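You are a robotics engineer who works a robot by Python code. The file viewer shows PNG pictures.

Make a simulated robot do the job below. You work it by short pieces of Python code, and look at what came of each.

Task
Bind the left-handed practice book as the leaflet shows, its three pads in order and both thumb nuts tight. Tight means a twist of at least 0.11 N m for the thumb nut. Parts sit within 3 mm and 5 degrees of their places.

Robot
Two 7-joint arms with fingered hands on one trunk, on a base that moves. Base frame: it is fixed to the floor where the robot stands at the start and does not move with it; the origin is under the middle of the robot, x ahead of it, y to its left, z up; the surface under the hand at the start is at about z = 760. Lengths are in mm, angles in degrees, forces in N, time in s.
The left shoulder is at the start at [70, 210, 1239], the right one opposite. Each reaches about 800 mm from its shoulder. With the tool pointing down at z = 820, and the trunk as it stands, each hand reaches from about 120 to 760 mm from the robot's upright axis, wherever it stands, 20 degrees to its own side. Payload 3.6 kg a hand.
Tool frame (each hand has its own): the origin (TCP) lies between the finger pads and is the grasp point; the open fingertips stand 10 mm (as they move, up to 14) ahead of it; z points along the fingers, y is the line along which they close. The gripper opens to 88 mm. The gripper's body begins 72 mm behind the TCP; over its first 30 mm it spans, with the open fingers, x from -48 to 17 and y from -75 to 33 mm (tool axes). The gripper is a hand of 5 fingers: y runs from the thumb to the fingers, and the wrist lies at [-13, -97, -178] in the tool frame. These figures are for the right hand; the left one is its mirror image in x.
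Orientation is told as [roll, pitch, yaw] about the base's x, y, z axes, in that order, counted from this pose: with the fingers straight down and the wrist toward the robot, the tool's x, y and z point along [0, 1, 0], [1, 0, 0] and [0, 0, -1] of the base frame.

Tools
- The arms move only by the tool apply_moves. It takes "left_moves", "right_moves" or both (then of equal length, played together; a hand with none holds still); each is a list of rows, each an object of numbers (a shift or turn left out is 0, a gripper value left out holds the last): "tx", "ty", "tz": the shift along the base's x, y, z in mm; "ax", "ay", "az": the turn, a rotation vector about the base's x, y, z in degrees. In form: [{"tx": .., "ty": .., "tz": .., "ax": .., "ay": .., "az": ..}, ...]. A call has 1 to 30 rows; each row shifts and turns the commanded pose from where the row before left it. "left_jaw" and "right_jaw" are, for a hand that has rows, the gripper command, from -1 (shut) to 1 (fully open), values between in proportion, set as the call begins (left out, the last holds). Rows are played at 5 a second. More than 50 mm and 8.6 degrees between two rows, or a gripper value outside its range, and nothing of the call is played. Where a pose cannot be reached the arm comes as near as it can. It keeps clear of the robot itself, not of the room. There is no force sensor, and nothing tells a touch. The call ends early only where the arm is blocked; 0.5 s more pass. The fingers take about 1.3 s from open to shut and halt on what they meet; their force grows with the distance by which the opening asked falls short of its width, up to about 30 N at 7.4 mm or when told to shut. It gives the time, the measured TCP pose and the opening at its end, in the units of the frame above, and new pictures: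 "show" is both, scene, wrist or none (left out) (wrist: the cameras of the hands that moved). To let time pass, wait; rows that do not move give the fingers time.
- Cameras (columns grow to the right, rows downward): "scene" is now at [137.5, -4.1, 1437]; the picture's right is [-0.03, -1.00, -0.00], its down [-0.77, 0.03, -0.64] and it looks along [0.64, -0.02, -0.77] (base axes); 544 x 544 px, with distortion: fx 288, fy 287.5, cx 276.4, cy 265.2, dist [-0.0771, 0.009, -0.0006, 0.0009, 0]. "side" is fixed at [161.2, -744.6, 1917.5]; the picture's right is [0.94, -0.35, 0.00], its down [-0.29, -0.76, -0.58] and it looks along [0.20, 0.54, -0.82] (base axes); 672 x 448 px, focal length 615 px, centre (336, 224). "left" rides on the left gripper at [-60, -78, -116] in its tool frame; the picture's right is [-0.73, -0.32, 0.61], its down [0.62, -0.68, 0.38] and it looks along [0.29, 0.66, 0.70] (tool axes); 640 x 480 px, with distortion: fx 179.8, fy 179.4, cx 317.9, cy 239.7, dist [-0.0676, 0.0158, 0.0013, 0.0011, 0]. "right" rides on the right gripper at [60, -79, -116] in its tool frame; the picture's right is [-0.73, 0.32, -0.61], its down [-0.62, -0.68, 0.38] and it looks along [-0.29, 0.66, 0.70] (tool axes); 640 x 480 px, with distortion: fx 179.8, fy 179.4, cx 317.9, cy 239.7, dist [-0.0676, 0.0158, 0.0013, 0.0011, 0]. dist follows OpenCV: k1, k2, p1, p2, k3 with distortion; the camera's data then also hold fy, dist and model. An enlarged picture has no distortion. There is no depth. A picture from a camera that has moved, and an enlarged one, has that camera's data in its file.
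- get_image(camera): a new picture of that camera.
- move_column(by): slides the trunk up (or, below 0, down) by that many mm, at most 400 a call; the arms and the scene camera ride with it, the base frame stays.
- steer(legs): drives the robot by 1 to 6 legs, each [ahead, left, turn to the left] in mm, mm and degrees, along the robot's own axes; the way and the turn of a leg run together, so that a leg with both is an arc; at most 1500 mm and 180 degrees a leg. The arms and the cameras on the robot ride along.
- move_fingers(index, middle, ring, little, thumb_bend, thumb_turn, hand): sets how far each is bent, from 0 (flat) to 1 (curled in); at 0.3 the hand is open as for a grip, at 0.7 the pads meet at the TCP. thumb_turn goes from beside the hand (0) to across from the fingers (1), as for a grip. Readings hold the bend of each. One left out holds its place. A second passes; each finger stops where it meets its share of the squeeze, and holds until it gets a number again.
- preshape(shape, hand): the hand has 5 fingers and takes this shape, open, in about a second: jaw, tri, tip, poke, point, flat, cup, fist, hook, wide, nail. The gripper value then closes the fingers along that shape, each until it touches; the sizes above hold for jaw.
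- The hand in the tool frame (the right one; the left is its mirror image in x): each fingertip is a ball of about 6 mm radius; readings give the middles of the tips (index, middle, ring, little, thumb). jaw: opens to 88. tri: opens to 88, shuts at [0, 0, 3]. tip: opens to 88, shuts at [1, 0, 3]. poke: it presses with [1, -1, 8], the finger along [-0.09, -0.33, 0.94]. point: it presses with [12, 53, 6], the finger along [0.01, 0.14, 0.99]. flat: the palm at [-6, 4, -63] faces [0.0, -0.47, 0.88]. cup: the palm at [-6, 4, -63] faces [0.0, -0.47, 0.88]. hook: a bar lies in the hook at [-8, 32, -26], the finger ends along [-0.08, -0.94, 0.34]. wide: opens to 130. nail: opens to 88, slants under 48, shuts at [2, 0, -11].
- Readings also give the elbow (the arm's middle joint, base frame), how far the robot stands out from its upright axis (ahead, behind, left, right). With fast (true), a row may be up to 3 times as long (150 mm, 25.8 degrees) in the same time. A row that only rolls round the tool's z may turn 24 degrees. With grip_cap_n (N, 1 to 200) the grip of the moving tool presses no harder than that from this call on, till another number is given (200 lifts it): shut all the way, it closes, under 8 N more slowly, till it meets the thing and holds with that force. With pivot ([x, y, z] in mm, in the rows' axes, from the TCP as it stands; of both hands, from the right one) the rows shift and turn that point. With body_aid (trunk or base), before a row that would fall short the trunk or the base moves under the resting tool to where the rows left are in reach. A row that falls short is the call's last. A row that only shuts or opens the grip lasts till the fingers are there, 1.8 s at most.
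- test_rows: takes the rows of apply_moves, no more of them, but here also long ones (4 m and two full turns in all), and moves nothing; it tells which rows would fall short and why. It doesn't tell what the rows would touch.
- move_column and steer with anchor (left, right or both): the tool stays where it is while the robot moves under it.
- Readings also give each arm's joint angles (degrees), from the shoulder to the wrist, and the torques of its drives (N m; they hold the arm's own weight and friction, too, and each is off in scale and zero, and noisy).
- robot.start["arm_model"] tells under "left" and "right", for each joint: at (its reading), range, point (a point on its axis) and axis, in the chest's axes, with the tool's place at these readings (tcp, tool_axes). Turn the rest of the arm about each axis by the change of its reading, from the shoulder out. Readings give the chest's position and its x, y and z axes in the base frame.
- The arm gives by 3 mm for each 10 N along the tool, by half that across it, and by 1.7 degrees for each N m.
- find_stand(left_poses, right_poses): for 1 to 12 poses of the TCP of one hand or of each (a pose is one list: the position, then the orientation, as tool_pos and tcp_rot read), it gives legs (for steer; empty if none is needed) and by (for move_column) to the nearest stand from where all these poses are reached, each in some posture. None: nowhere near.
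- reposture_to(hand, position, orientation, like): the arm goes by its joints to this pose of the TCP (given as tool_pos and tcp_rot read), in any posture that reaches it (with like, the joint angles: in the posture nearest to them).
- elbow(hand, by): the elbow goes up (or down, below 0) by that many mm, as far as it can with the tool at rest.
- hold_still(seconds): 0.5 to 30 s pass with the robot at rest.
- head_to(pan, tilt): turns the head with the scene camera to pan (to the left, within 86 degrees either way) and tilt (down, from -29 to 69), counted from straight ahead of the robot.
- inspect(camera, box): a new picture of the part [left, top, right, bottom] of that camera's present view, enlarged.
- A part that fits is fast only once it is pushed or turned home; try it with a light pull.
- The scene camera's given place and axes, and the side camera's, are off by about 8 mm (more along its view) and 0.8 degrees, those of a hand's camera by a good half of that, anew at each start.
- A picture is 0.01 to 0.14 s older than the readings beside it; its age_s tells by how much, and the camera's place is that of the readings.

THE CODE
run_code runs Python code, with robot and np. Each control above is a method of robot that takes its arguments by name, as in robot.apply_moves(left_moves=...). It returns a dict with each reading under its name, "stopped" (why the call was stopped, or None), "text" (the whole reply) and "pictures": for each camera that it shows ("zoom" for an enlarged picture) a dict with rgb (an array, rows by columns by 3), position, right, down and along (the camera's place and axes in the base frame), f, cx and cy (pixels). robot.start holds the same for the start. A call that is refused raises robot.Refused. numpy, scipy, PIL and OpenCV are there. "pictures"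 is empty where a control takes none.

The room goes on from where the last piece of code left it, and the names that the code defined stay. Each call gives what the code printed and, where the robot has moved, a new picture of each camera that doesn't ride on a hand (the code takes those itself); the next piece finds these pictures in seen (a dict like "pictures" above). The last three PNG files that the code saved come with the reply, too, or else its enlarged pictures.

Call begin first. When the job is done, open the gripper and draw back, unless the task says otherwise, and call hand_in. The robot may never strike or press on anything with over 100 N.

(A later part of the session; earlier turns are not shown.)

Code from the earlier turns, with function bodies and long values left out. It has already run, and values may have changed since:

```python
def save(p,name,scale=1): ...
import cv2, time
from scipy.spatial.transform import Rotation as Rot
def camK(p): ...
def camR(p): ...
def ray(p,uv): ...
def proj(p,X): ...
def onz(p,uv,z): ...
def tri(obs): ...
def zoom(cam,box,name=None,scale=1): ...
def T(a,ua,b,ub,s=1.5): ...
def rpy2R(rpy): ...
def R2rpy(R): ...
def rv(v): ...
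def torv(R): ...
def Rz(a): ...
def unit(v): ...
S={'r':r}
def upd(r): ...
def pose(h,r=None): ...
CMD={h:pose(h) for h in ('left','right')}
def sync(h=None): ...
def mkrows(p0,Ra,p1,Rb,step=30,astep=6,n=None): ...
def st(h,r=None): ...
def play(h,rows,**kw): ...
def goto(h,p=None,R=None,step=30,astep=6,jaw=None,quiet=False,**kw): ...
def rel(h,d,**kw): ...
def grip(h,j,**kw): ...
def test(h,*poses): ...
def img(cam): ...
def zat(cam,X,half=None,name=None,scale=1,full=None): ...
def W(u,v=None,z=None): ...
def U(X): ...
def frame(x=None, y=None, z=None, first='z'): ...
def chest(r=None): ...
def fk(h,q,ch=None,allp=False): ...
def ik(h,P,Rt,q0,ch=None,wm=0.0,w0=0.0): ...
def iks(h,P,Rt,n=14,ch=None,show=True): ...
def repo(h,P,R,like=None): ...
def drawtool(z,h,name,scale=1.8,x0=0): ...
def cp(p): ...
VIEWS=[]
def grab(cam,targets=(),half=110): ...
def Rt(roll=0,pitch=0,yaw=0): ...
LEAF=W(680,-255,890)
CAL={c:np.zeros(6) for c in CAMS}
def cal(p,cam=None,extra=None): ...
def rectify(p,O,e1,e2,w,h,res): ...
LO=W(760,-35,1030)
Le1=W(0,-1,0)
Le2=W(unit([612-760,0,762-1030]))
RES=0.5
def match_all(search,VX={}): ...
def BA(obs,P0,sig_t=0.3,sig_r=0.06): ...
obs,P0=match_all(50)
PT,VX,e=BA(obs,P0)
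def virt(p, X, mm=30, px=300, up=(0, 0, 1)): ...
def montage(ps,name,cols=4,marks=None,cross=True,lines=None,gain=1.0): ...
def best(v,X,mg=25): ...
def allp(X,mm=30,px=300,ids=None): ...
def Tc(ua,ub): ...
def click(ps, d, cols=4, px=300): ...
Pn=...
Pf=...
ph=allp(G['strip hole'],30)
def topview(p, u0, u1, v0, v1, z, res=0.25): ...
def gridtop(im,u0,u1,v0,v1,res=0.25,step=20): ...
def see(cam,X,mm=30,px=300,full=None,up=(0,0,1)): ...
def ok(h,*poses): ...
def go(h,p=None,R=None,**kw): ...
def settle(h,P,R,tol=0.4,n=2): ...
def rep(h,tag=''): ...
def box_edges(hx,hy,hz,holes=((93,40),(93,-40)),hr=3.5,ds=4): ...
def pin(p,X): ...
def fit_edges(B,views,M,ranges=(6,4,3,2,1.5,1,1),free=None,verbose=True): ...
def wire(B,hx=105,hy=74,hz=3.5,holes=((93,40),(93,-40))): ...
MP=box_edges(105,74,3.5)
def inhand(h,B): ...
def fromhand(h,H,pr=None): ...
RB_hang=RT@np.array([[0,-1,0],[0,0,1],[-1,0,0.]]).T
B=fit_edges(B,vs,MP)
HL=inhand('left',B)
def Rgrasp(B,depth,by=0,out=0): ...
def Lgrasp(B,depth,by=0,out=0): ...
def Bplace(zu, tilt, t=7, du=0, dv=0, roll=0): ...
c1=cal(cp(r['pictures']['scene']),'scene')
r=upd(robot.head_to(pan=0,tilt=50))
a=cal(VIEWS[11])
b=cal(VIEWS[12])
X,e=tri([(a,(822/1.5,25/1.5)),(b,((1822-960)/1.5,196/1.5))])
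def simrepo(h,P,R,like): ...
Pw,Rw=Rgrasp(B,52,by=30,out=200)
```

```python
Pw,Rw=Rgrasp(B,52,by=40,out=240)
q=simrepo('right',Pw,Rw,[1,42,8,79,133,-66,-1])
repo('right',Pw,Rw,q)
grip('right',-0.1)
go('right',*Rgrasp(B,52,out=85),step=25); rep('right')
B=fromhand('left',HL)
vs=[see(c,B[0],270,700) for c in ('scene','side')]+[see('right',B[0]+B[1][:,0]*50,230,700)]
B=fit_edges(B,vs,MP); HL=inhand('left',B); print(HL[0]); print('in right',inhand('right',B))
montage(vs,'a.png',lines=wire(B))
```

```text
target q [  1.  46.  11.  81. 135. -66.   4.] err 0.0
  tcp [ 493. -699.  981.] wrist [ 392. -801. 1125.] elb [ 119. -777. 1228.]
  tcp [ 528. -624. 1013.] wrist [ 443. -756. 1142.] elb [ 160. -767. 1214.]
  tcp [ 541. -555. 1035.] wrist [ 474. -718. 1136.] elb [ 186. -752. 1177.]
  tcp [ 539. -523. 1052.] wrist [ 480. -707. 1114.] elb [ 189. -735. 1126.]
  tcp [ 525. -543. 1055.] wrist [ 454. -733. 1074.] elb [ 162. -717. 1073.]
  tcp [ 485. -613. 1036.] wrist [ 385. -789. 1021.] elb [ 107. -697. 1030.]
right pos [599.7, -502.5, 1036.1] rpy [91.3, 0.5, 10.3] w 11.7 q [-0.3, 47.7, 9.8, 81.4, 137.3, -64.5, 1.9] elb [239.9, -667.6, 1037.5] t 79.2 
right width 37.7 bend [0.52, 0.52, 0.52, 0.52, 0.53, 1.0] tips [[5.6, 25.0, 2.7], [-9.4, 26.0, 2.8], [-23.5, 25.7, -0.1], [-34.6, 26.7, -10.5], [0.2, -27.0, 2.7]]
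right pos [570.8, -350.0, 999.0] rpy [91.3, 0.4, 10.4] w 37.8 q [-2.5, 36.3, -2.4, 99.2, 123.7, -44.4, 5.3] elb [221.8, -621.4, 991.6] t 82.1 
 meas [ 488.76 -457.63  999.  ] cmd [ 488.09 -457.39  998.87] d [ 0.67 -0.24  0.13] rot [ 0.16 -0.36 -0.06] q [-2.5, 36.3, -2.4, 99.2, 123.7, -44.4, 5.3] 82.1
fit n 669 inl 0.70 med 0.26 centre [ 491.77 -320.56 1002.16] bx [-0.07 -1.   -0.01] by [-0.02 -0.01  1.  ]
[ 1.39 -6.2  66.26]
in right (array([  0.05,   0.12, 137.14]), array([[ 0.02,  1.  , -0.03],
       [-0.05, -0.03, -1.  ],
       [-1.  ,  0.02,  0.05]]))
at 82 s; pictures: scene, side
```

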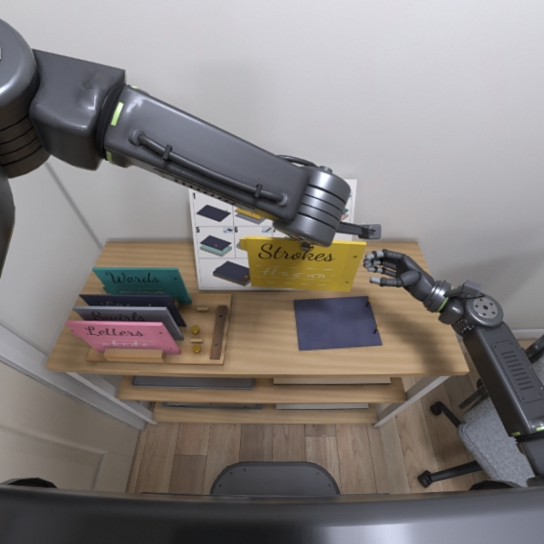

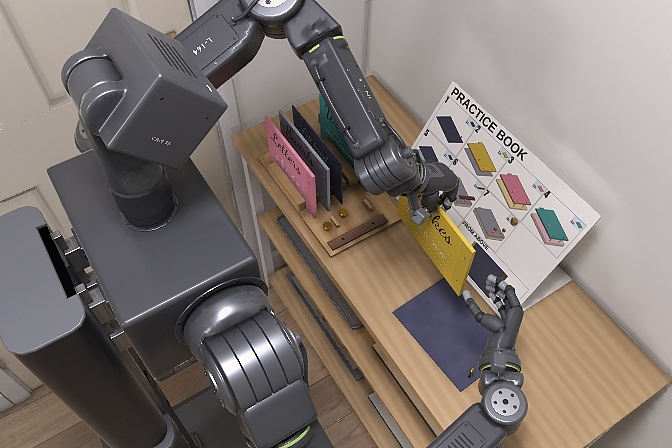

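View /workdir/runs/start0/a.png

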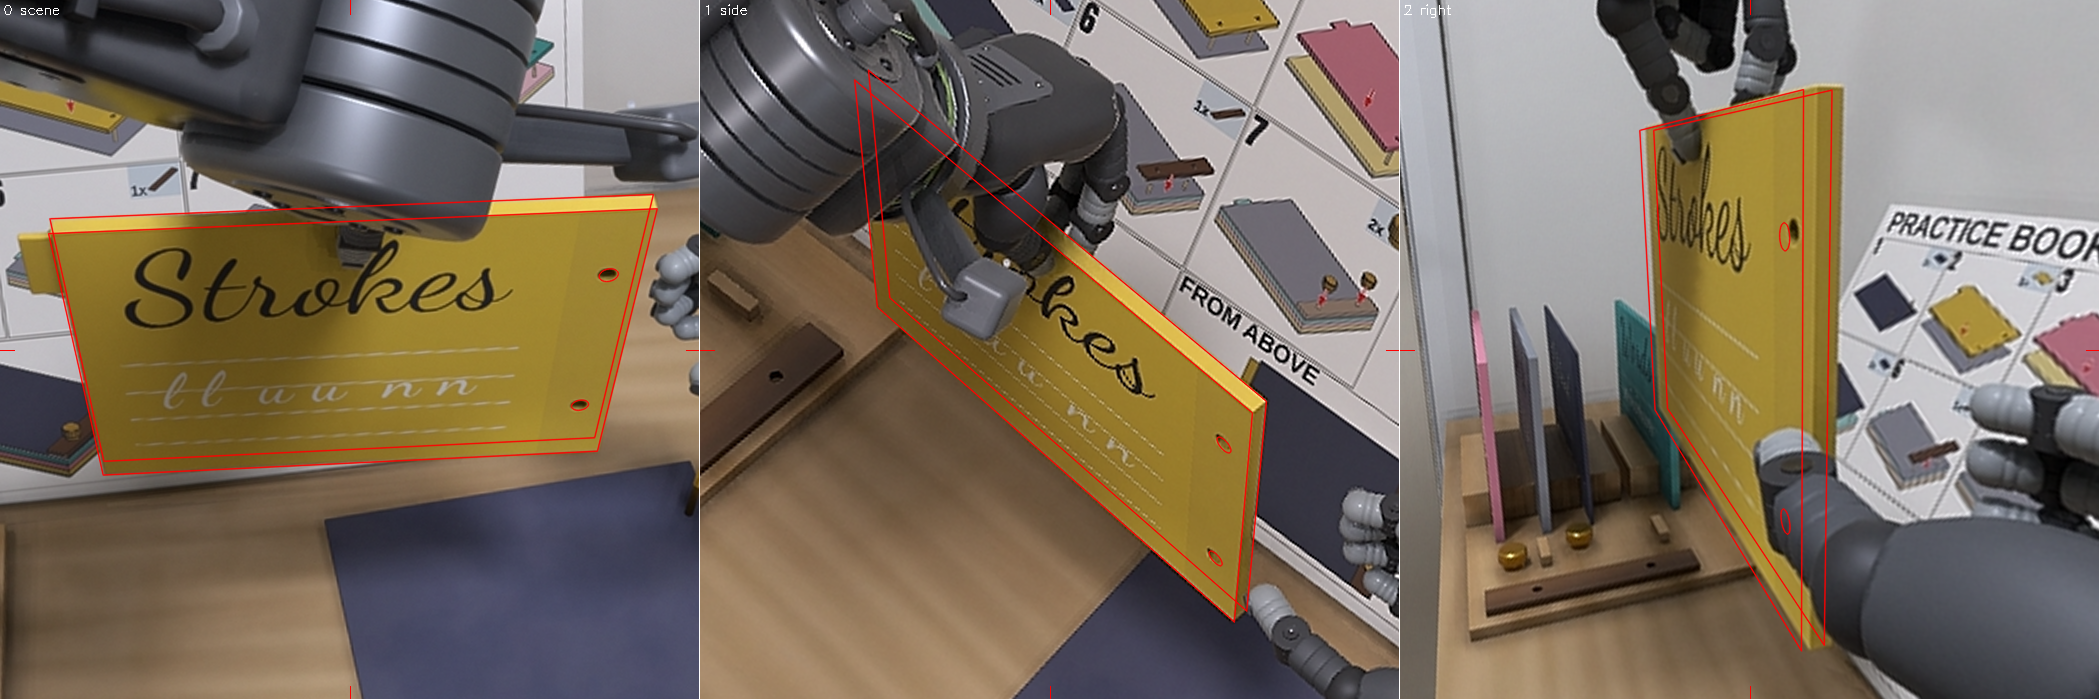

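```python
for k in range(2):
    upd(robot.hold_still(seconds=1))
    vs=[see(c,B[0],270,640) for c in ('scene','side')]+[see('right',B[0]+B[1][:,0]*50,230,640)]
    Bs=fit_edges(B,vs[:2],MP); B=fit_edges(Bs,vs,MP); print(S['r']['left_fingertips'],S['r']['left_tcp_rot'],S['r']['right_tool_pos'],S['r']['chest position'])
HL=inhand('left',B); print(HL[0]); print('in right',inhand('right',B))
montage(vs,'a.png',lines=wire(B))
```

```text
fit n 521 inl 0.79 med 0.18 centre [ 492.08 -320.56 1001.68] bx [-0.07 -1.   -0.  ] by [-0.02 -0.    1.  ]
fit n 655 inl 0.73 med 0.21 centre [ 491.86 -320.58 1002.1 ] bx [-0.07 -1.   -0.01] by [-0.02 -0.01  1.  ]
[[-8.0, 6.4, 3.3], [7.7, 7.2, 2.7], [20.5, -4.6, -54.8], [31.1, -4.2, -59.4], [0.7, -7.0, 2.2]] [0.1, -4.9, 11.7] [571.0, -350.5, 998.8] [59.7, -255.7, 1239.9]
fit n 521 inl 0.80 med 0.20 centre [ 492.05 -320.63 1001.64] bx [-0.07 -1.   -0.  ] by [-0.02 -0.    1.  ]
fit n 655 inl 0.73 med 0.22 centre [ 491.83 -320.66 1002.08] bx [-0.07 -1.   -0.01] by [-0.02 -0.01  1.  ]
[[-8.0, 6.4, 3.3], [7.7, 7.2, 2.7], [20.5, -4.6, -54.8], [31.1, -4.2, -59.4], [0.7, -7.0, 2.2]] [0.1, -4.9, 11.7] [571.0, -350.5, 998.8] [59.7, -255.7, 1239.9]
[ 1.12 -6.28 66.23]
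in right (array([  0.16,   0.07, 137.57]), array([[ 0.02,  1.  , -0.03],
       [-0.05, -0.03, -1.  ],
       [-1.  ,  0.02,  0.05]]))
at 84 s; pictures: scene, side, a.png
```

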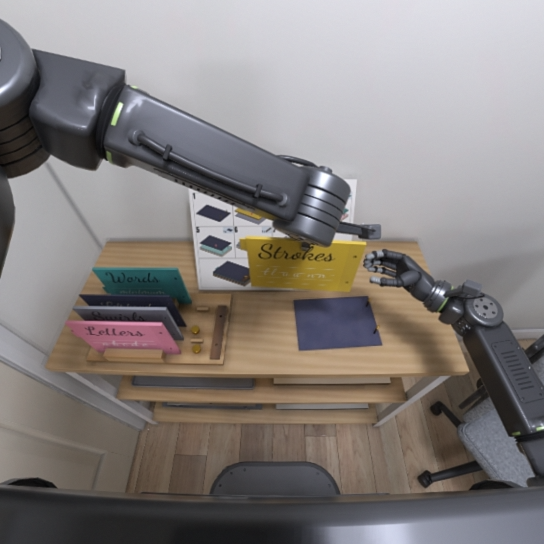

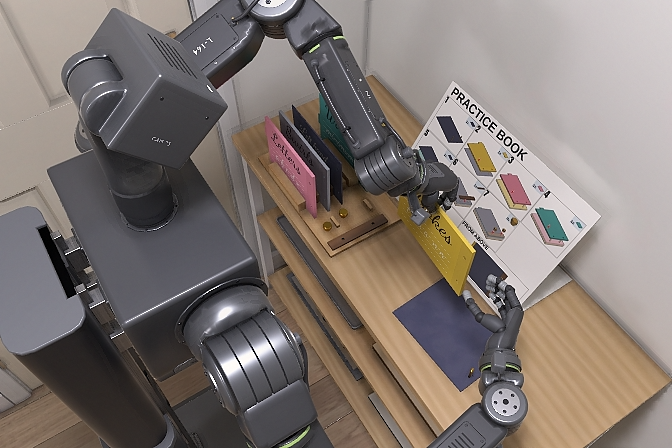

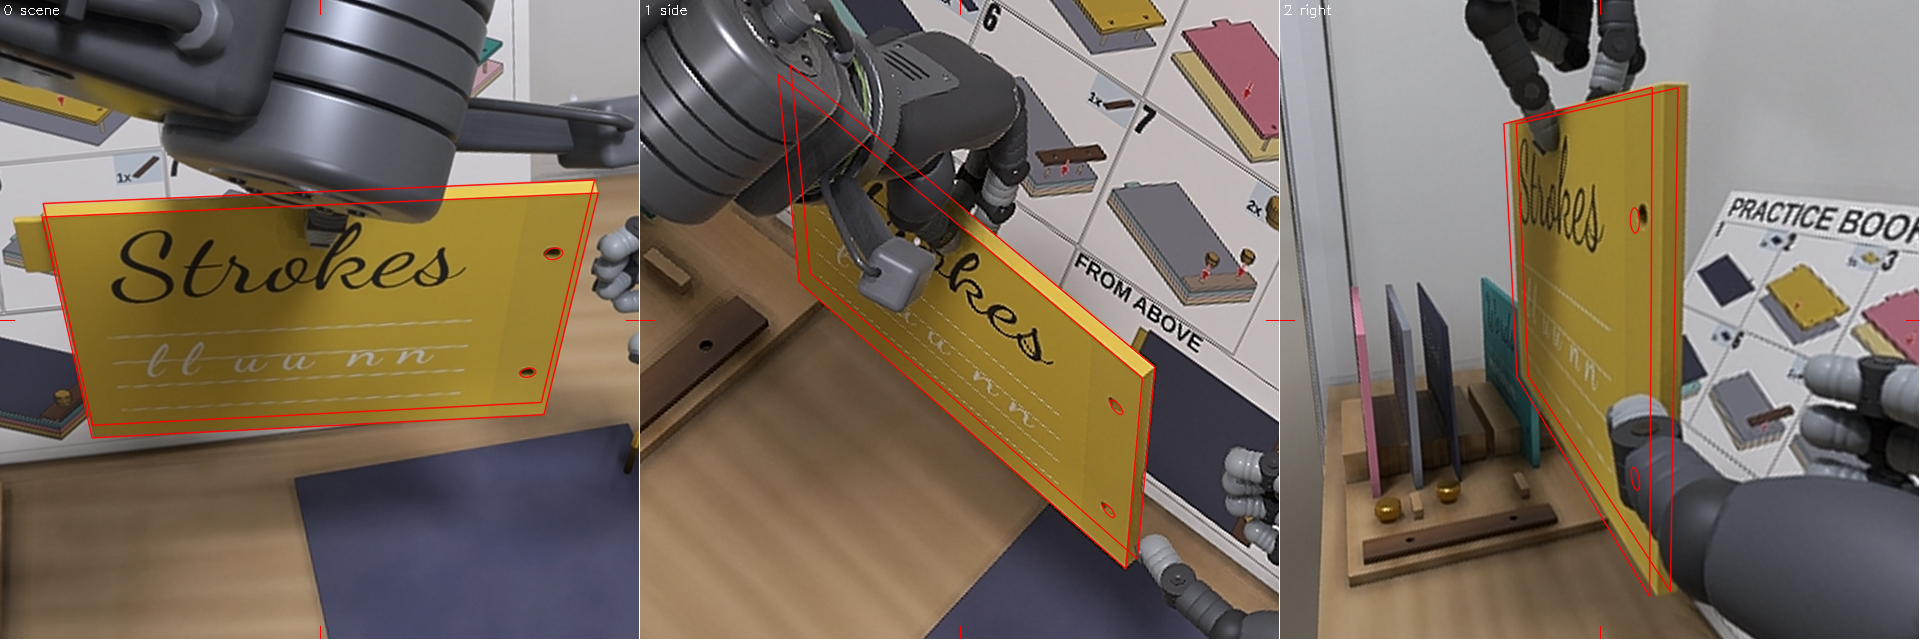

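```python
Sh=click(ph,[(146,152),(448,149),(751,157),(1046,160),(151,456),(457,455),(754,459),(1050,458),(151,753),(459,761),(759,757)])
print(U(Pf),U(Pn))
LP=np.array([PT[k] for k in sorted(PT)]); LP=LP[np.abs((LP-LP.mean(0))@np.cross(Le1,Le2))<6]
f=img('right')
Xs=[LP[np.argmin(np.linalg.norm(LP-W(x),axis=1))] for x in [(740,-180,990),(740,-260,990)]]+[Sh]
ps=[see('right',X,60,400,f) for X in Xs]+[see('scene',X,60,400) for X in Xs]
montage(ps,'a.png',cols=3,marks=np.vstack([LP,Sh]))
p,R=pose('right'); tips=[p+R@t for t in S['r']['right_fingertips']]
montage([see(c,p,110,500) for c in ('scene','side','right')],'b.png',marks=tips)
```

```text
[ 429.87 -123.92  776.86] err [0.17 0.2  0.2  0.49 0.04 0.14 0.21 0.11 0.31 0.54 0.23]
[ 547.   -513.59  803.36] [ 467.28 -518.32  803.39]
at 84 s; pictures: a.png, b.png
```

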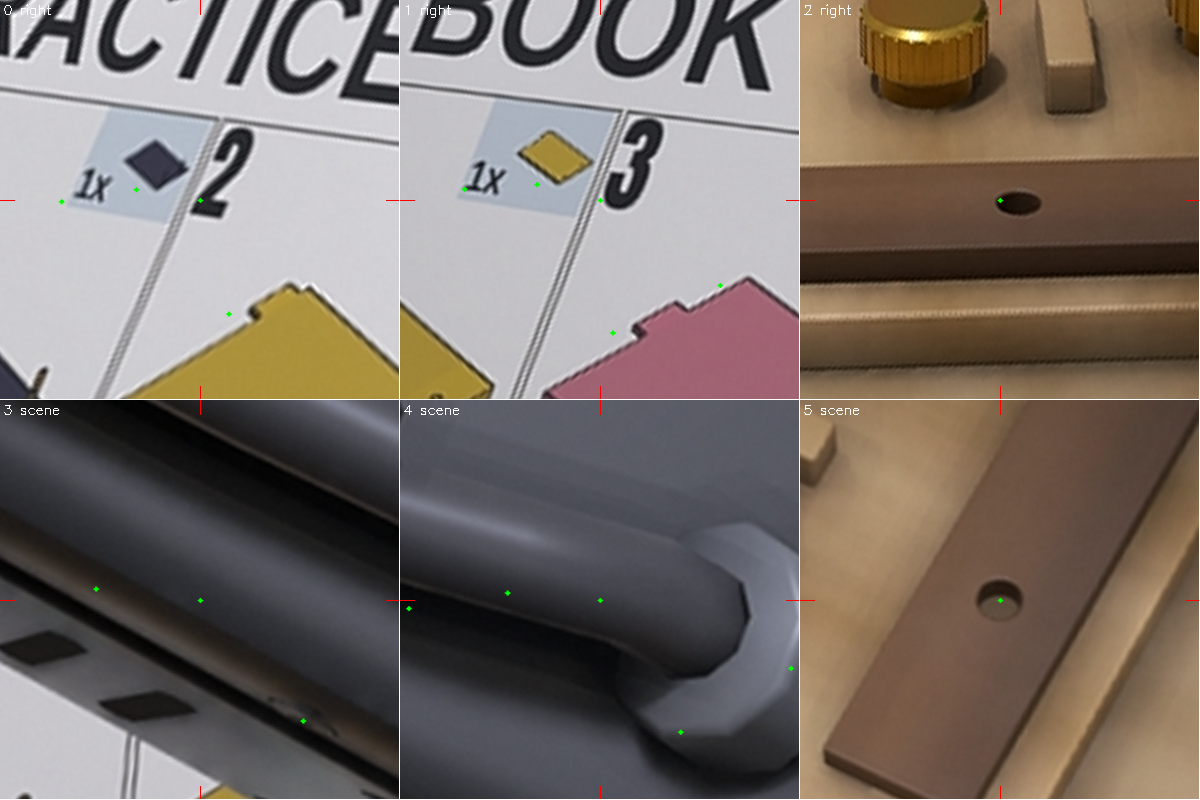

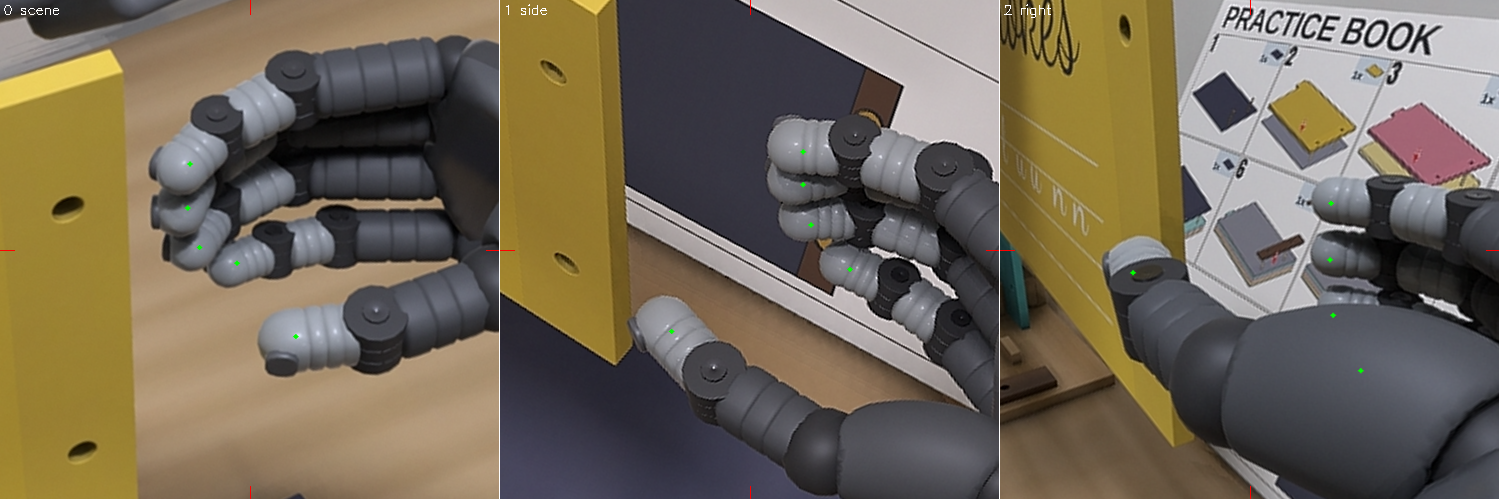

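```python
_c={k:v.copy() for k,v in CAL.items()}
for k in CAL: CAL[k]=np.zeros(6)
A=[rectify(cal(z),LO,Le1,Le2,440,320,RES) for z in VIEWS[15]['z'][:2]]
REF=np.where(A[1].sum(2,keepdims=True)>0,A[1],0); m0=cv2.erode((A[0].sum(2)>0).astype('u1'),np.ones((9,9)))>0; REF[m0]=A[0][m0]
REFb=cv2.GaussianBlur(REF,(0,0),1.2); CAL.update(_c)
FXY={k:np.round([(X-LO)@Le1/RES,(X-LO)@Le2/RES]).astype(int) for k,X in P0.items()}
cnt={k:sum(o[1]==k for o in obs) for k in PT}; FK=[k for k in PT if cnt[k]>=6]
def leafH():
    P=np.array([PT[k] for k in FK]); c=P.mean(0); n=np.linalg.svd(P-c)[2][2]; e1=unit(Le1-n*(n@Le1)); e2=unit(Le2-n*(n@Le2)-e1*(e1@Le2))
    Hm,_=cv2.findHomography(np.array([FXY[k] for k in FK],float),np.c_[(P-c)@e1,(P-c)@e2]); return c,e1,e2,Hm,np.abs((P-c)@n).mean()
def leaf3(xy,L): q=cv2.perspectiveTransform(np.array(xy,float).reshape(1,-1,2),L[3])[0]; return L[0]+q[:,:1]*L[1]+q[:,1:]*L[2]
def match_view(z,search=12):
    c=cal(z); L=leafH(); hp=20; out=[]; H,Wd=z['rgb'].shape[:2]; n=hp+search
    gx,gy=np.meshgrid(np.arange(-n,n+1),np.arange(-n,n+1))
    for k in FK:
        x,y=FXY[k]
        if (PT[k]-c['position'])@c['along']<30: continue
        uv=pin(c,leaf3(np.c_[gx.ravel()+x,gy.ravel()+y],L)).reshape(2*n+1,2*n+1,2).astype('f4')
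        if uv.min()<1 or uv[...,0].max()>Wd-2 or uv[...,1].max()>H-2: continue
        sub=cv2.GaussianBlur(cv2.remap(z['rgb'],uv[...,0],uv[...,1],cv2.INTER_CUBIC),(0,0),1.2)
        sc=cv2.matchTemplate(sub,REFb[y-hp:y+hp+1,x-hp:x+hp+1],cv2.TM_CCOEFF_NORMED); _,mx,_,(i,j)=cv2.minMaxLoc(sc)
        if mx<0.93 or not(0<i<sc.shape[1]-1 and 0<j<sc.shape[0]-1): continue
        dx=.5*(sc[j,i-1]-sc[j,i+1])/(sc[j,i-1]-2*mx+sc[j,i+1]); dy=.5*(sc[j-1,i]-sc[j+1,i])/(sc[j-1,i]-2*mx+sc[j+1,i])
        out.append((z,k,pin(c,leaf3([[x+i-search+dx,y+j-search+dy]],L))[0]))
    return out
obs=[o for o in obs if o[1] in FK]
def addview(cam,half=110):
    v=grab(cam,[LEAF],half); o=match_view(v['z'][0],16); print(cam,'view',v['id'],len(o))
    if len(o)>=8: obs.extend(o)
print(leafH()[4]); addview('right'); addview('left'); addview('scene',80)
PTold=dict(PT); PT,VX,e=BA(obs,PT,0.5,0.08); print('shift',U(np.mean([PT[k]-PTold[k] for k in FK],0)))
```

```text
0.07378597915604608
right view 16 39
left view 17 20
scene view 18 13
scene [-0.14  0.01  0.26  9.99  6.63  2.74]
side [ 0.04 -0.05  0.12  1.64  3.69 10.2 ]
left [  0.03   0.04   0.11   4.65  -1.14 -10.36]
right [-0.14 -0.01 -0.38 -0.71  3.26 -4.06]
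0 right 77 med 0.05 [-0.04 -0.07 -0.07 -0.53  0.27  0.01]
1 right 78 med 0.05 [-0.07 -0.    0.15 -0.03  0.    0.01]
2 right 84 med 0.04 [ 0.05 -0.05  0.01  0.48 -0.14  0.07]
3 right 73 med 0.06 [ 0.01 -0.06  0.    0.03 -0.08 -0.32]
4 right 72 med 0.06 [ 0.04  0.11 -0.07  0.24 -0.32  0.14]
5 right 27 med 0.06 [ 0.03  0.06  0.07  0.03 -0.18 -0.22]
7 right 76 med 0.06 [ 0.1   0.02 -0.08  0.06 -0.26  0.09]
8 side 79 med 0.07 [ 0.   -0.    0.    0.    0.01  0.03]
9 scene 102 med 0.08 [0.01 0.   0.02 0.19 0.03 0.12]
10 left 82 med 0.07 [-0.06 -0.01  0.05  0.32 -0.22 -0.02]
11 left 57 med 0.06 [ 0.   -0.05 -0.05 -0.59 -0.43 -0.11]
12 left 59 med 0.07 [-0.    0.01  0.05 -0.3   0.26  0.38]
13 left 69 med 0.06 [ 0.04  0.16  0.02  1.06  0.14 -0.67]
14 left 88 med 0.06 [ 0.02 -0.13 -0.07 -0.62  0.2   0.86]
15 scene 105 med 0.07 [ 0.   -0.02 -0.02 -0.22 -0.01 -0.05]
16 right 39 med 0.06 [-0.13  0.01 -0.   -0.28  0.71  0.21]
17 left 20 med 0.07 [ 0.    0.03  0.02  0.14  0.05 -0.48]
18 scene 13 med 0.07 [-0.01  0.02  0.    0.06  0.01 -0.07]
shift [ 0.38 -1.06 -1.11]
at 84 s; pictures: 267_zoom.png, 269_zoom.png, 271_zoom.png
```

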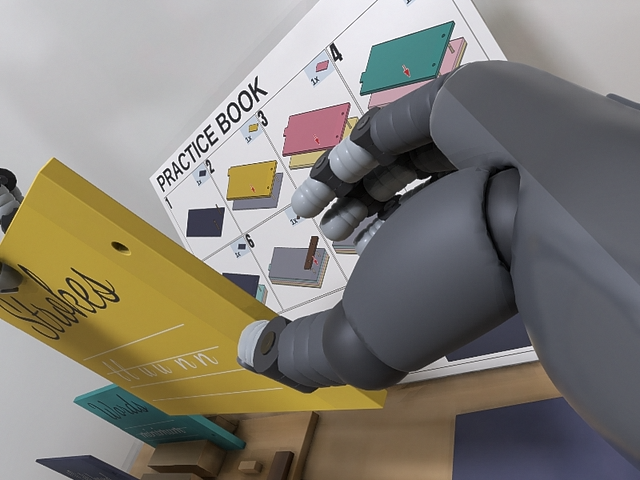

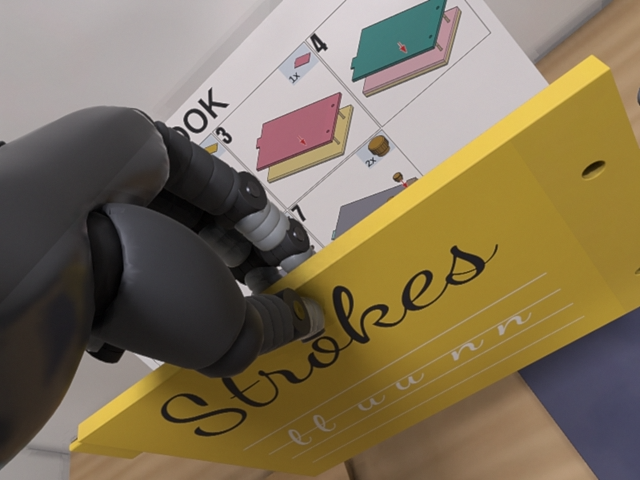

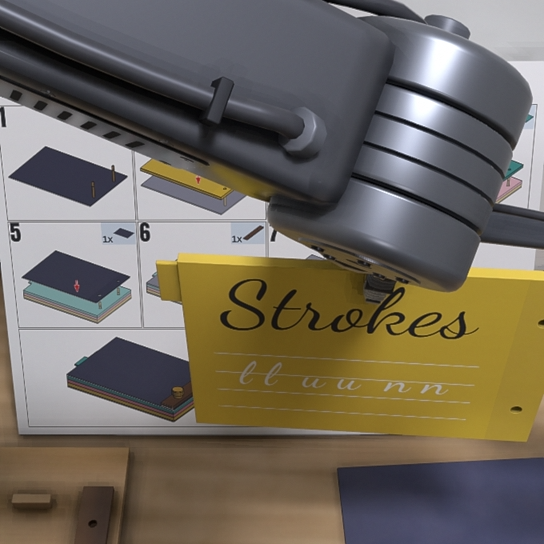

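```python
def carry(old,new,X):
    a=np.array([old[k] for k in FK]); b=np.array([new[k] for k in FK]); R,_=Rot.align_vectors(b-b.mean(0),a-a.mean(0)); return R.apply(X-a.mean(0))+b.mean(0)
PT0=dict(PTold); Pn0,Pf0,Sh0=Pn.copy(),Pf.copy(),Sh.copy()
def now(X): return carry(PT0,PT,np.array(X,float))
Pn,Pf,Sh=now(Pn0),now(Pf0),now(Sh0); print(U(Pn),U(Pf),U(now(W(518.6,66,918.3))))
def look(B,M=MP,cams=('scene','side'),name='a.png',px=640,mm=270,**kw):
    vs=[see(c,B[0],mm,px) for c in cams]; B=fit_edges(B,vs,M,**kw)
    if name: montage(vs,name,lines=wire(B,hz=3.5 if M is MP else 1.5),cols=3 if len(vs)!=4 else 2)
    return B
B=look(B,cams=('scene','side','right','left'),name=None)
go('right',*Rgrasp(B,52,out=70)); go('right',*Rgrasp(B,52),step=12); rep('right')
B=look(B,cams=('scene','side','right','left')); print(inhand('right',B))
```

```text
[ 467.31 -519.1   802.36] [ 547.04 -514.48  802.3 ] [519.43  65.14 917.26]
fit n 967 inl 0.67 med 0.27 centre [ 492.91 -321.44 1000.5 ] bx [-0.07 -1.   -0.  ] by [-0.02 -0.    1.  ]
right pos [563.5, -338.6, 1000.7] rpy [90.2, -1.1, 7.4] w 37.8 q [-4.9, 36.4, -3.5, 103.6, 122.3, -38.0, 4.5] elb [213.6, -624.3, 990.2] t 84.9 
right pos [554.8, -267.9, 1000.6] rpy [90.3, -1.1, 7.4] w 37.8 q [-0.7, 33.7, -14.2, 107.4, 112.8, -27.9, 10.6] elb [226.8, -604.0, 981.0] t 86.6 
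 meas [ 489.6  -373.99 1000.6 ] cmd [ 489.   -374.29 1000.37] d [0.6  0.31 0.23] rot [ 0.15 -0.13  0.04] q [-0.7, 33.7, -14.2, 107.4, 112.8, -27.9, 10.6] 86.6
fit n 910 inl 0.65 med 0.27 centre [ 492.23 -321.49 1001.23] bx [-0.07 -1.   -0.01] by [-0.02 -0.    1.  ]
(array([ 0.38, -1.21, 52.55]), array([[-0.,  1.,  0.],
       [-0.,  0., -1.],
       [-1., -0.,  0.]]))
at 87 s; pictures: scene, side, a.png
```

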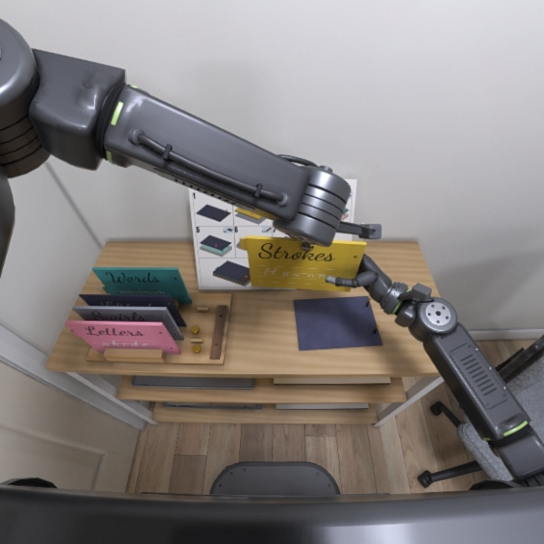

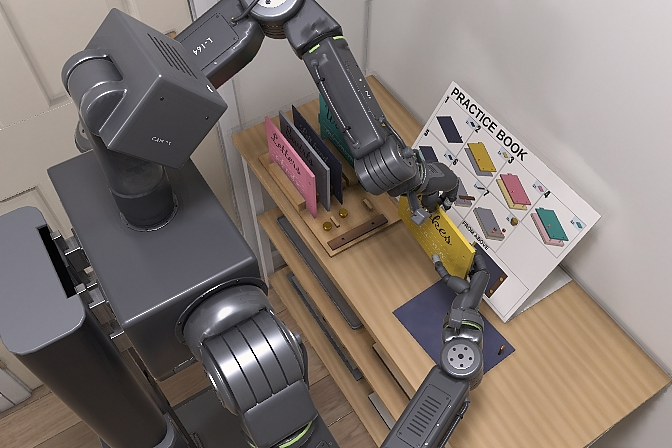

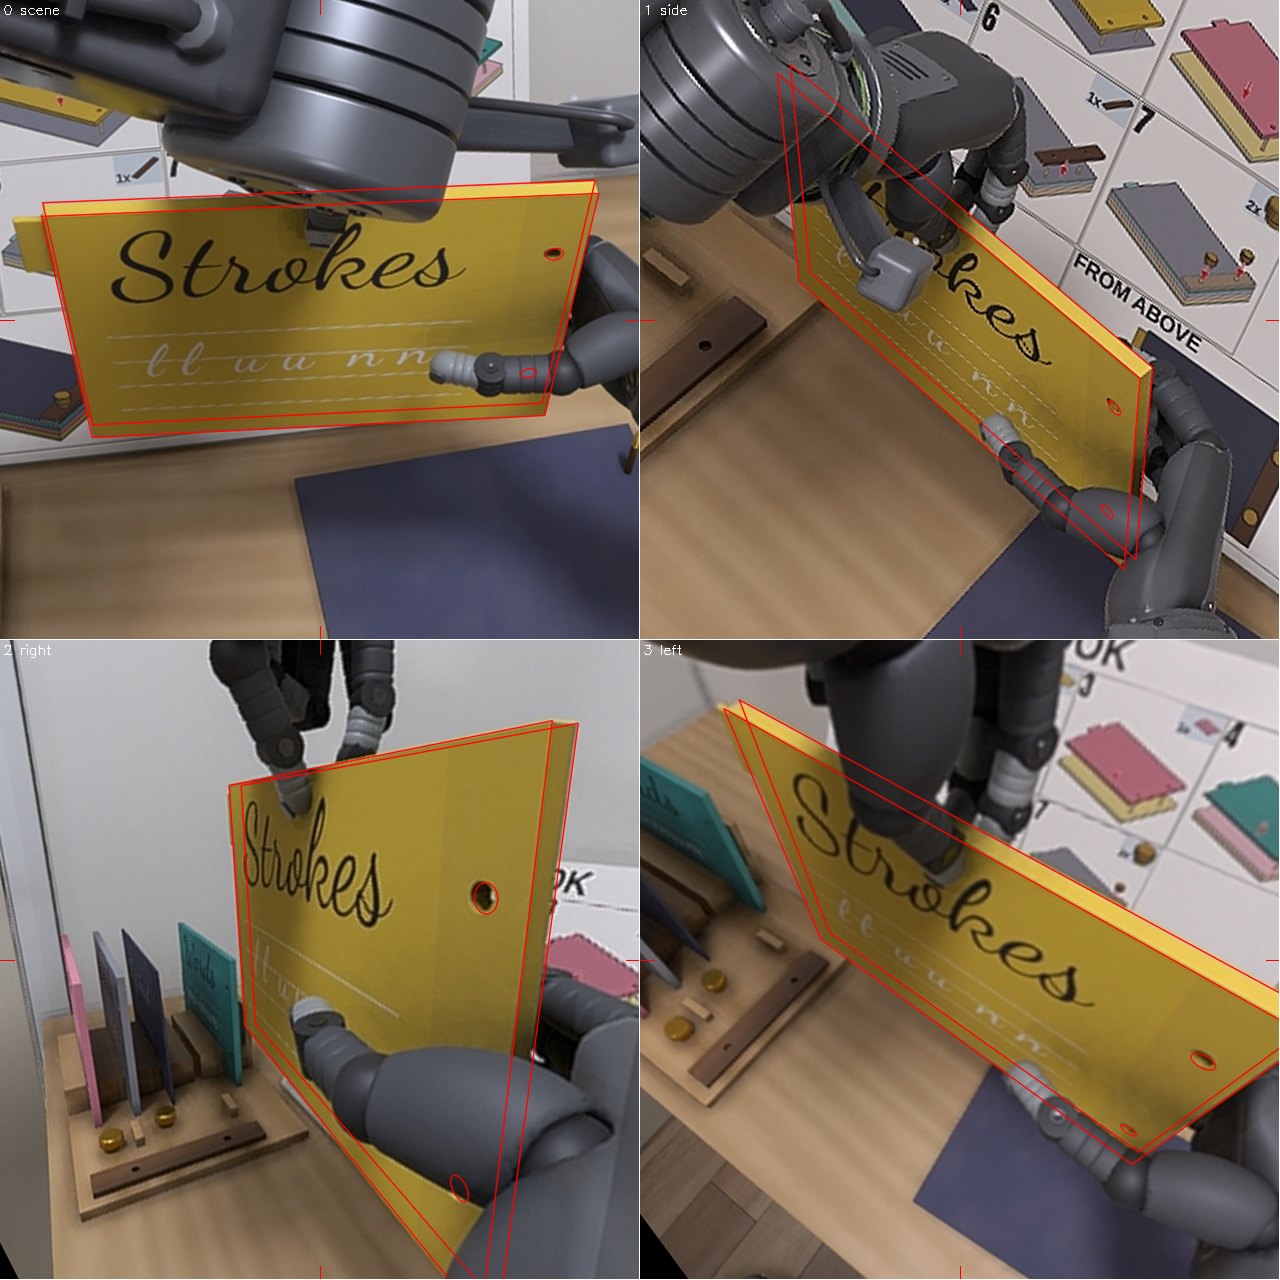

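```python
grip('right',-1); upd(robot.hold_still(seconds=0.5)); print(S['r']['right_fingertips'])
B=look(B,name=None)
grip('left',-0.55); upd(robot.hold_still(seconds=1))
B=look(B,cams=('scene','side','right')); print(inhand('right',B)); print(S['r']['right_fingertips'])
```

```text
right width 0.0 bend [0.68, 0.69, 0.7, 0.7, 0.7, 1.0] tips [[4.2, 6.4, 4.3], [-8.9, 6.7, 3.6], [-23.1, 5.7, 0.0], [-37.2, 5.0, -9.6], [0.3, -7.1, 3.4]]
[[5.4, 5.5, 3.5], [-9.6, 6.6, 3.3], [-22.6, 5.7, -0.2], [-35.9, 4.9, -9.5], [0.3, -7.1, 3.4]]
fit n 481 inl 0.83 med 0.16 centre [ 490.42 -321.08 1000.94] bx [-0.03 -1.   -0.01] by [ 0.02 -0.01  1.  ]
left width 22.6 bend [0.6, 0.59, 0.96, 0.97, 0.6, 1.0] tips [[-5.8, 17.3, 3.7], [7.2, 17.7, 4.2], [20.8, -4.8, -48.2], [29.9, -7.3, -53.2], [-0.8, -16.0, 2.1]]
fit n 688 inl 0.74 med 0.22 centre [ 491.41 -321.38  996.23] bx [-0.03 -1.    0.09] by [0.11 0.08 0.99]
(array([-4.11, -2.01, 52.9 ]), array([[ 0.09,  0.99,  0.13],
       [ 0.05,  0.12, -0.99],
       [-1.  ,  0.09, -0.04]]))
[[5.9, 7.1, 4.6], [-9.6, 6.6, 3.3], [-22.7, 4.8, -1.3], [-36.0, 4.0, -10.8], [0.7, -5.6, 3.5]]
at 92 s; pictures: scene, side, a.png
```

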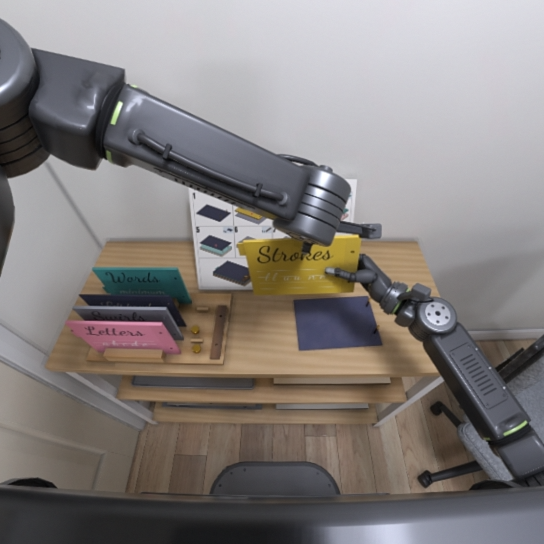

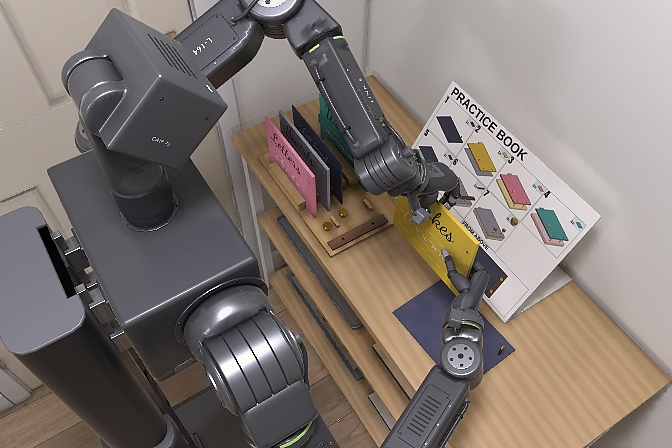

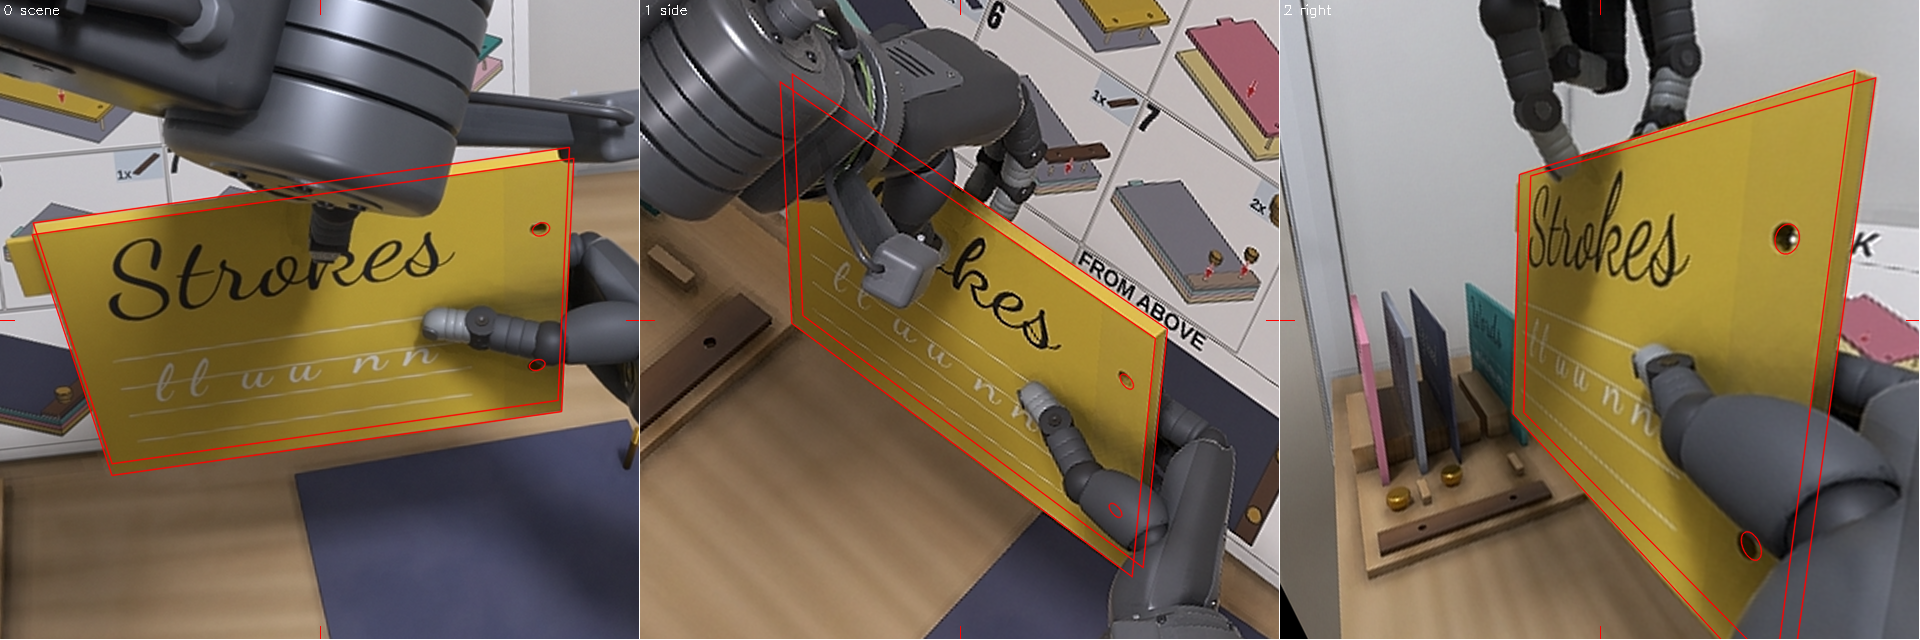

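```python
grip('left',-0.4)
go('left',CMD['left'][0]+[0,0,40],step=15)
r=upd(robot.preshape(shape='jaw',hand='left')); grip('left',-0.1)
B=look(B,name=None); HR=inhand('right',B); print(HR)
Pl,Rl=Lgrasp(B,48,out=100)
Pm=W(U(Pl)[0],U(Pl)[1]-20,1120); Rm=rv(torv(Rl@CMD['left'][1].T)*0.6)@CMD['left'][1]
print(U(Pl),U(Pm)); test('left',(Pm,Rm),(Pl,Rl))
```

```text
left width 26.4 bend [0.58, 0.58, 0.95, 0.97, 0.58, 1.0] tips [[-7.2, 20.4, 2.5], [7.0, 20.1, 4.1], [20.5, -6.3, -47.1], [29.9, -6.7, -52.3], [-0.4, -20.0, 1.8]]
left pos [546.0, -217.4, 1108.8] rpy [0.1, -4.9, 11.7] w 26.7 q [119.8, 7.7, -111.5, 108.1, 70.3, -72.5, 105.7] elb [346.4, 32.9, 1382.8] t 93.3 
left width 40.1 bend [0.52, 0.52, 0.52, 0.52, 0.51, 1.0] tips [[-4.9, 25.8, 2.7], [9.1, 25.9, 2.8], [22.9, 25.6, -0.2], [36.1, 27.5, -10.7], [-0.3, -26.8, 2.1]]
fit n 499 inl 0.85 med 0.17 centre [ 492.51 -321.34  994.5 ] bx [-0.04 -0.99  0.11] by [0.11 0.1  0.99]
(array([-5.86, -1.13, 53.02]), array([[ 0.11,  0.99,  0.13],
       [ 0.03,  0.12, -0.99],
       [-0.99,  0.11, -0.02]]))
[ 498.55 -165.37  977.57] [ 498.55 -185.37 1120.  ]
every row is in reach
left fingertips at the last pose, as now bent (base frame): [[549.0, -61.0, 978.0], [548.0, -63.0, 965.0], [546.0, -62.0, 950.0], [545.0, -52.0, 936.0], [497.0, -69.0, 979.0]]
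at 96 s; pictures: scene, side, 314_zoom.png, 316_zoom.png
```

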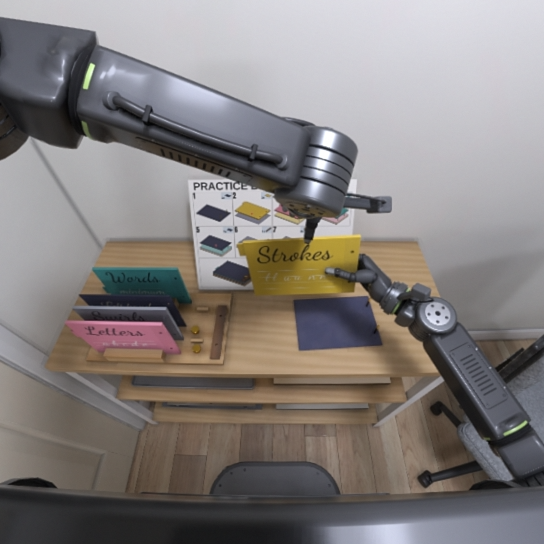

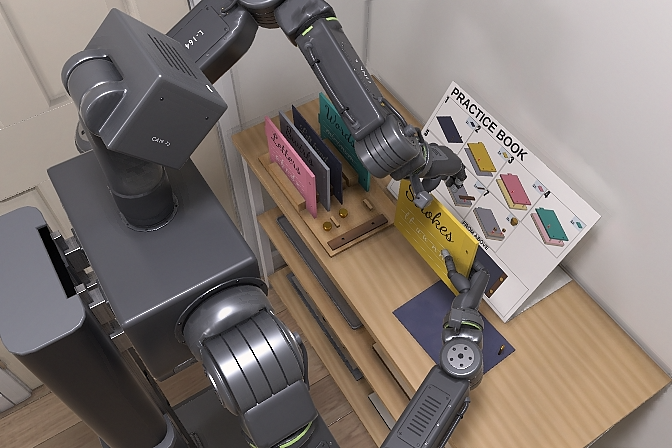

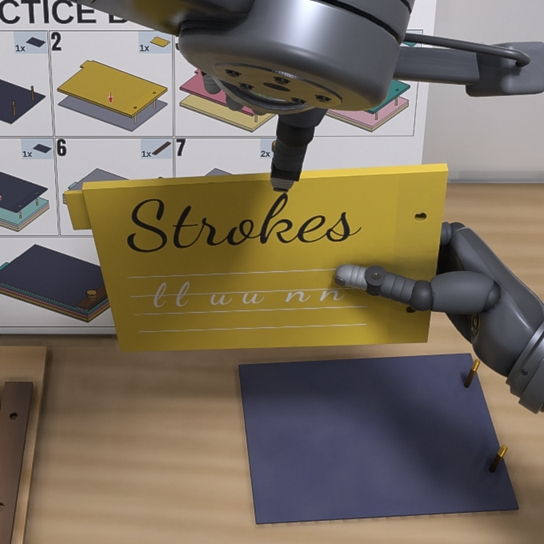

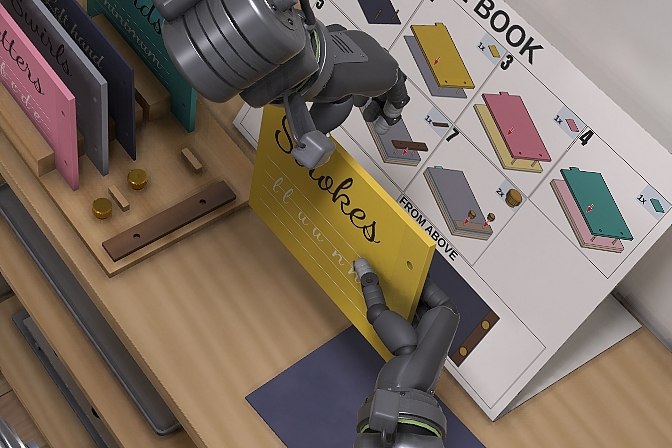

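```python
HS=[((-13,-97,-178),52),((-13,-62,-130),43),((-13,-20,-100),33),((2,28,-75),12),((-36,22,-72),12),((66,-88,-126),25),((0,-30,-60),15),((-9,38,-27),8),((5,30,-30),8),((-23,34,-30),8),((-36,28,-38),8)]
def boxd(X,lo,hi): lo=np.array(lo);hi=np.array(hi); d=np.maximum(lo-X,X-hi); return np.linalg.norm(np.maximum(d,0))+min(d.max(),0)
LC=leafH()
def leafd(X):
    d=W(X)-LC[0]; q=np.array([d@LC[1],d@LC[2],d@np.cross(LC[1],LC[2])]); c=U(LC[0])
    return boxd(q,[-(-38-c[1])-0,-200,-2],[c[1]+470,200,2])
RACKTOP=[919]
def clear(h,P,R,q=None):
    s=-1 if h=='left' else 1; sp=[(P+R@(np.array(c)*[s,1,1]),r,i) for i,(c,r) in enumerate(HS)]
    if q is not None:
        el=fk(h,q,allp=True)[2][3]; w=sp[0][0]; sp+=[(w+(el-w)*t,45+15*t,'fa%.1f'%t) for t in (.25,.5,.75,1)]
    out={}
    for X,r,i in sp:
        X=U(X)
        for n,d in [('table',boxd(X,[376,-735,700],[830,315,760])),('rack',boxd(X,[404,-41,760],[560,184,RACKTOP[0]])),('tray',boxd(X,[385,-146,760],[585,-40,784])),('leaf',leafd(X)),('wall',min(350-X[1],830-X[0])),('chair',boxd(X,[0,-1300,0],[600,-830,930]))]:
            if n not in out or d-r<out[n][0]: out[n]=(round(d-r),i)
    return out
def pathclear(h,*poses,n=5):
    p0,Ra=CMD[h]; q=np.array(S['r'][h+'_joint angles']); out={}
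    for p,R in poses:
        for t in (np.arange(n)+1)/n:
            P=p0+(p-p0)*t; Rr=rv(torv(R@Ra.T)*t)@Ra; q,e,mg=ik(h,P,Rr,q,wm=1,w0=0.05)
            for k,v in clear(h,P,Rr,q).items():
                if k not in out or v[0]<out[k][0]: out[k]=v
        p0,Ra=p,R
    print(h,'clear',{k:v for k,v in out.items() if v[0]<80},'q',q.round(0)); return min(v[0] for v in out.values())
def tohand(H,Bt): R=Bt[1]@H[1].T; return Bt[0]-R@H[0],R
# left hand out of the way first (up and to the left), then raise and level the pad
go('left',W(495,-150,1150),rv(torv(Rl@CMD['left'][1].T)*0.5)@CMD['left'][1],step=25)
Bh=(W(490,-335,1030),RB_hang); go('right',*tohand(HR,Bh),step=12,astep=3)
B=look(fromhand('right',HR),name=None); HR=inhand('right',B)
Pl,Rl=Lgrasp(B,48,out=90); print(U(Pl)); pathclear('left',(Pl,Rl)); test('left',(Pl,Rl),Lgrasp(B,48))
```

```text
left pos [516.5, -46.9, 1146.4] rpy [-48.1, 1.2, 12.8] w 40.0 q [113.3, 65.6, -112.8, 125.7, 72.8, -29.4, 91.3] elb [167.5, 258.0, 1286.3] t 98.4 
right pos [557.2, -282.0, 1029.1] rpy [96.4, -7.0, 9.6] w 0.0 q [-0.4, 27.6, -6.8, 104.1, 121.5, -38.5, 0.8] elb [223.6, -577.2, 964.8] t 100.5 
fit n 527 inl 0.87 med 0.16 centre [ 491.8 -334.1 1027.9] bx [-0.03 -1.    0.03] by [-0.02  0.03  1.  ]
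[ 496.82 -187.25 1023.68]
left clear {'rack': (33, 0), 'wall': (68, 'fa1.0')} q [ 47.  56. -80. 105.  50.  21. 100.]
every row is in reach
left fingertips at the last pose, as now bent (base frame): [[566.0, -172.0, 1030.0], [566.0, -172.0, 1016.0], [566.0, -169.0, 1002.0], [566.0, -158.0, 989.0], [514.0, -180.0, 1024.0]]
at 100 s; pictures: scene, side, 324_zoom.png, 326_zoom.png
```

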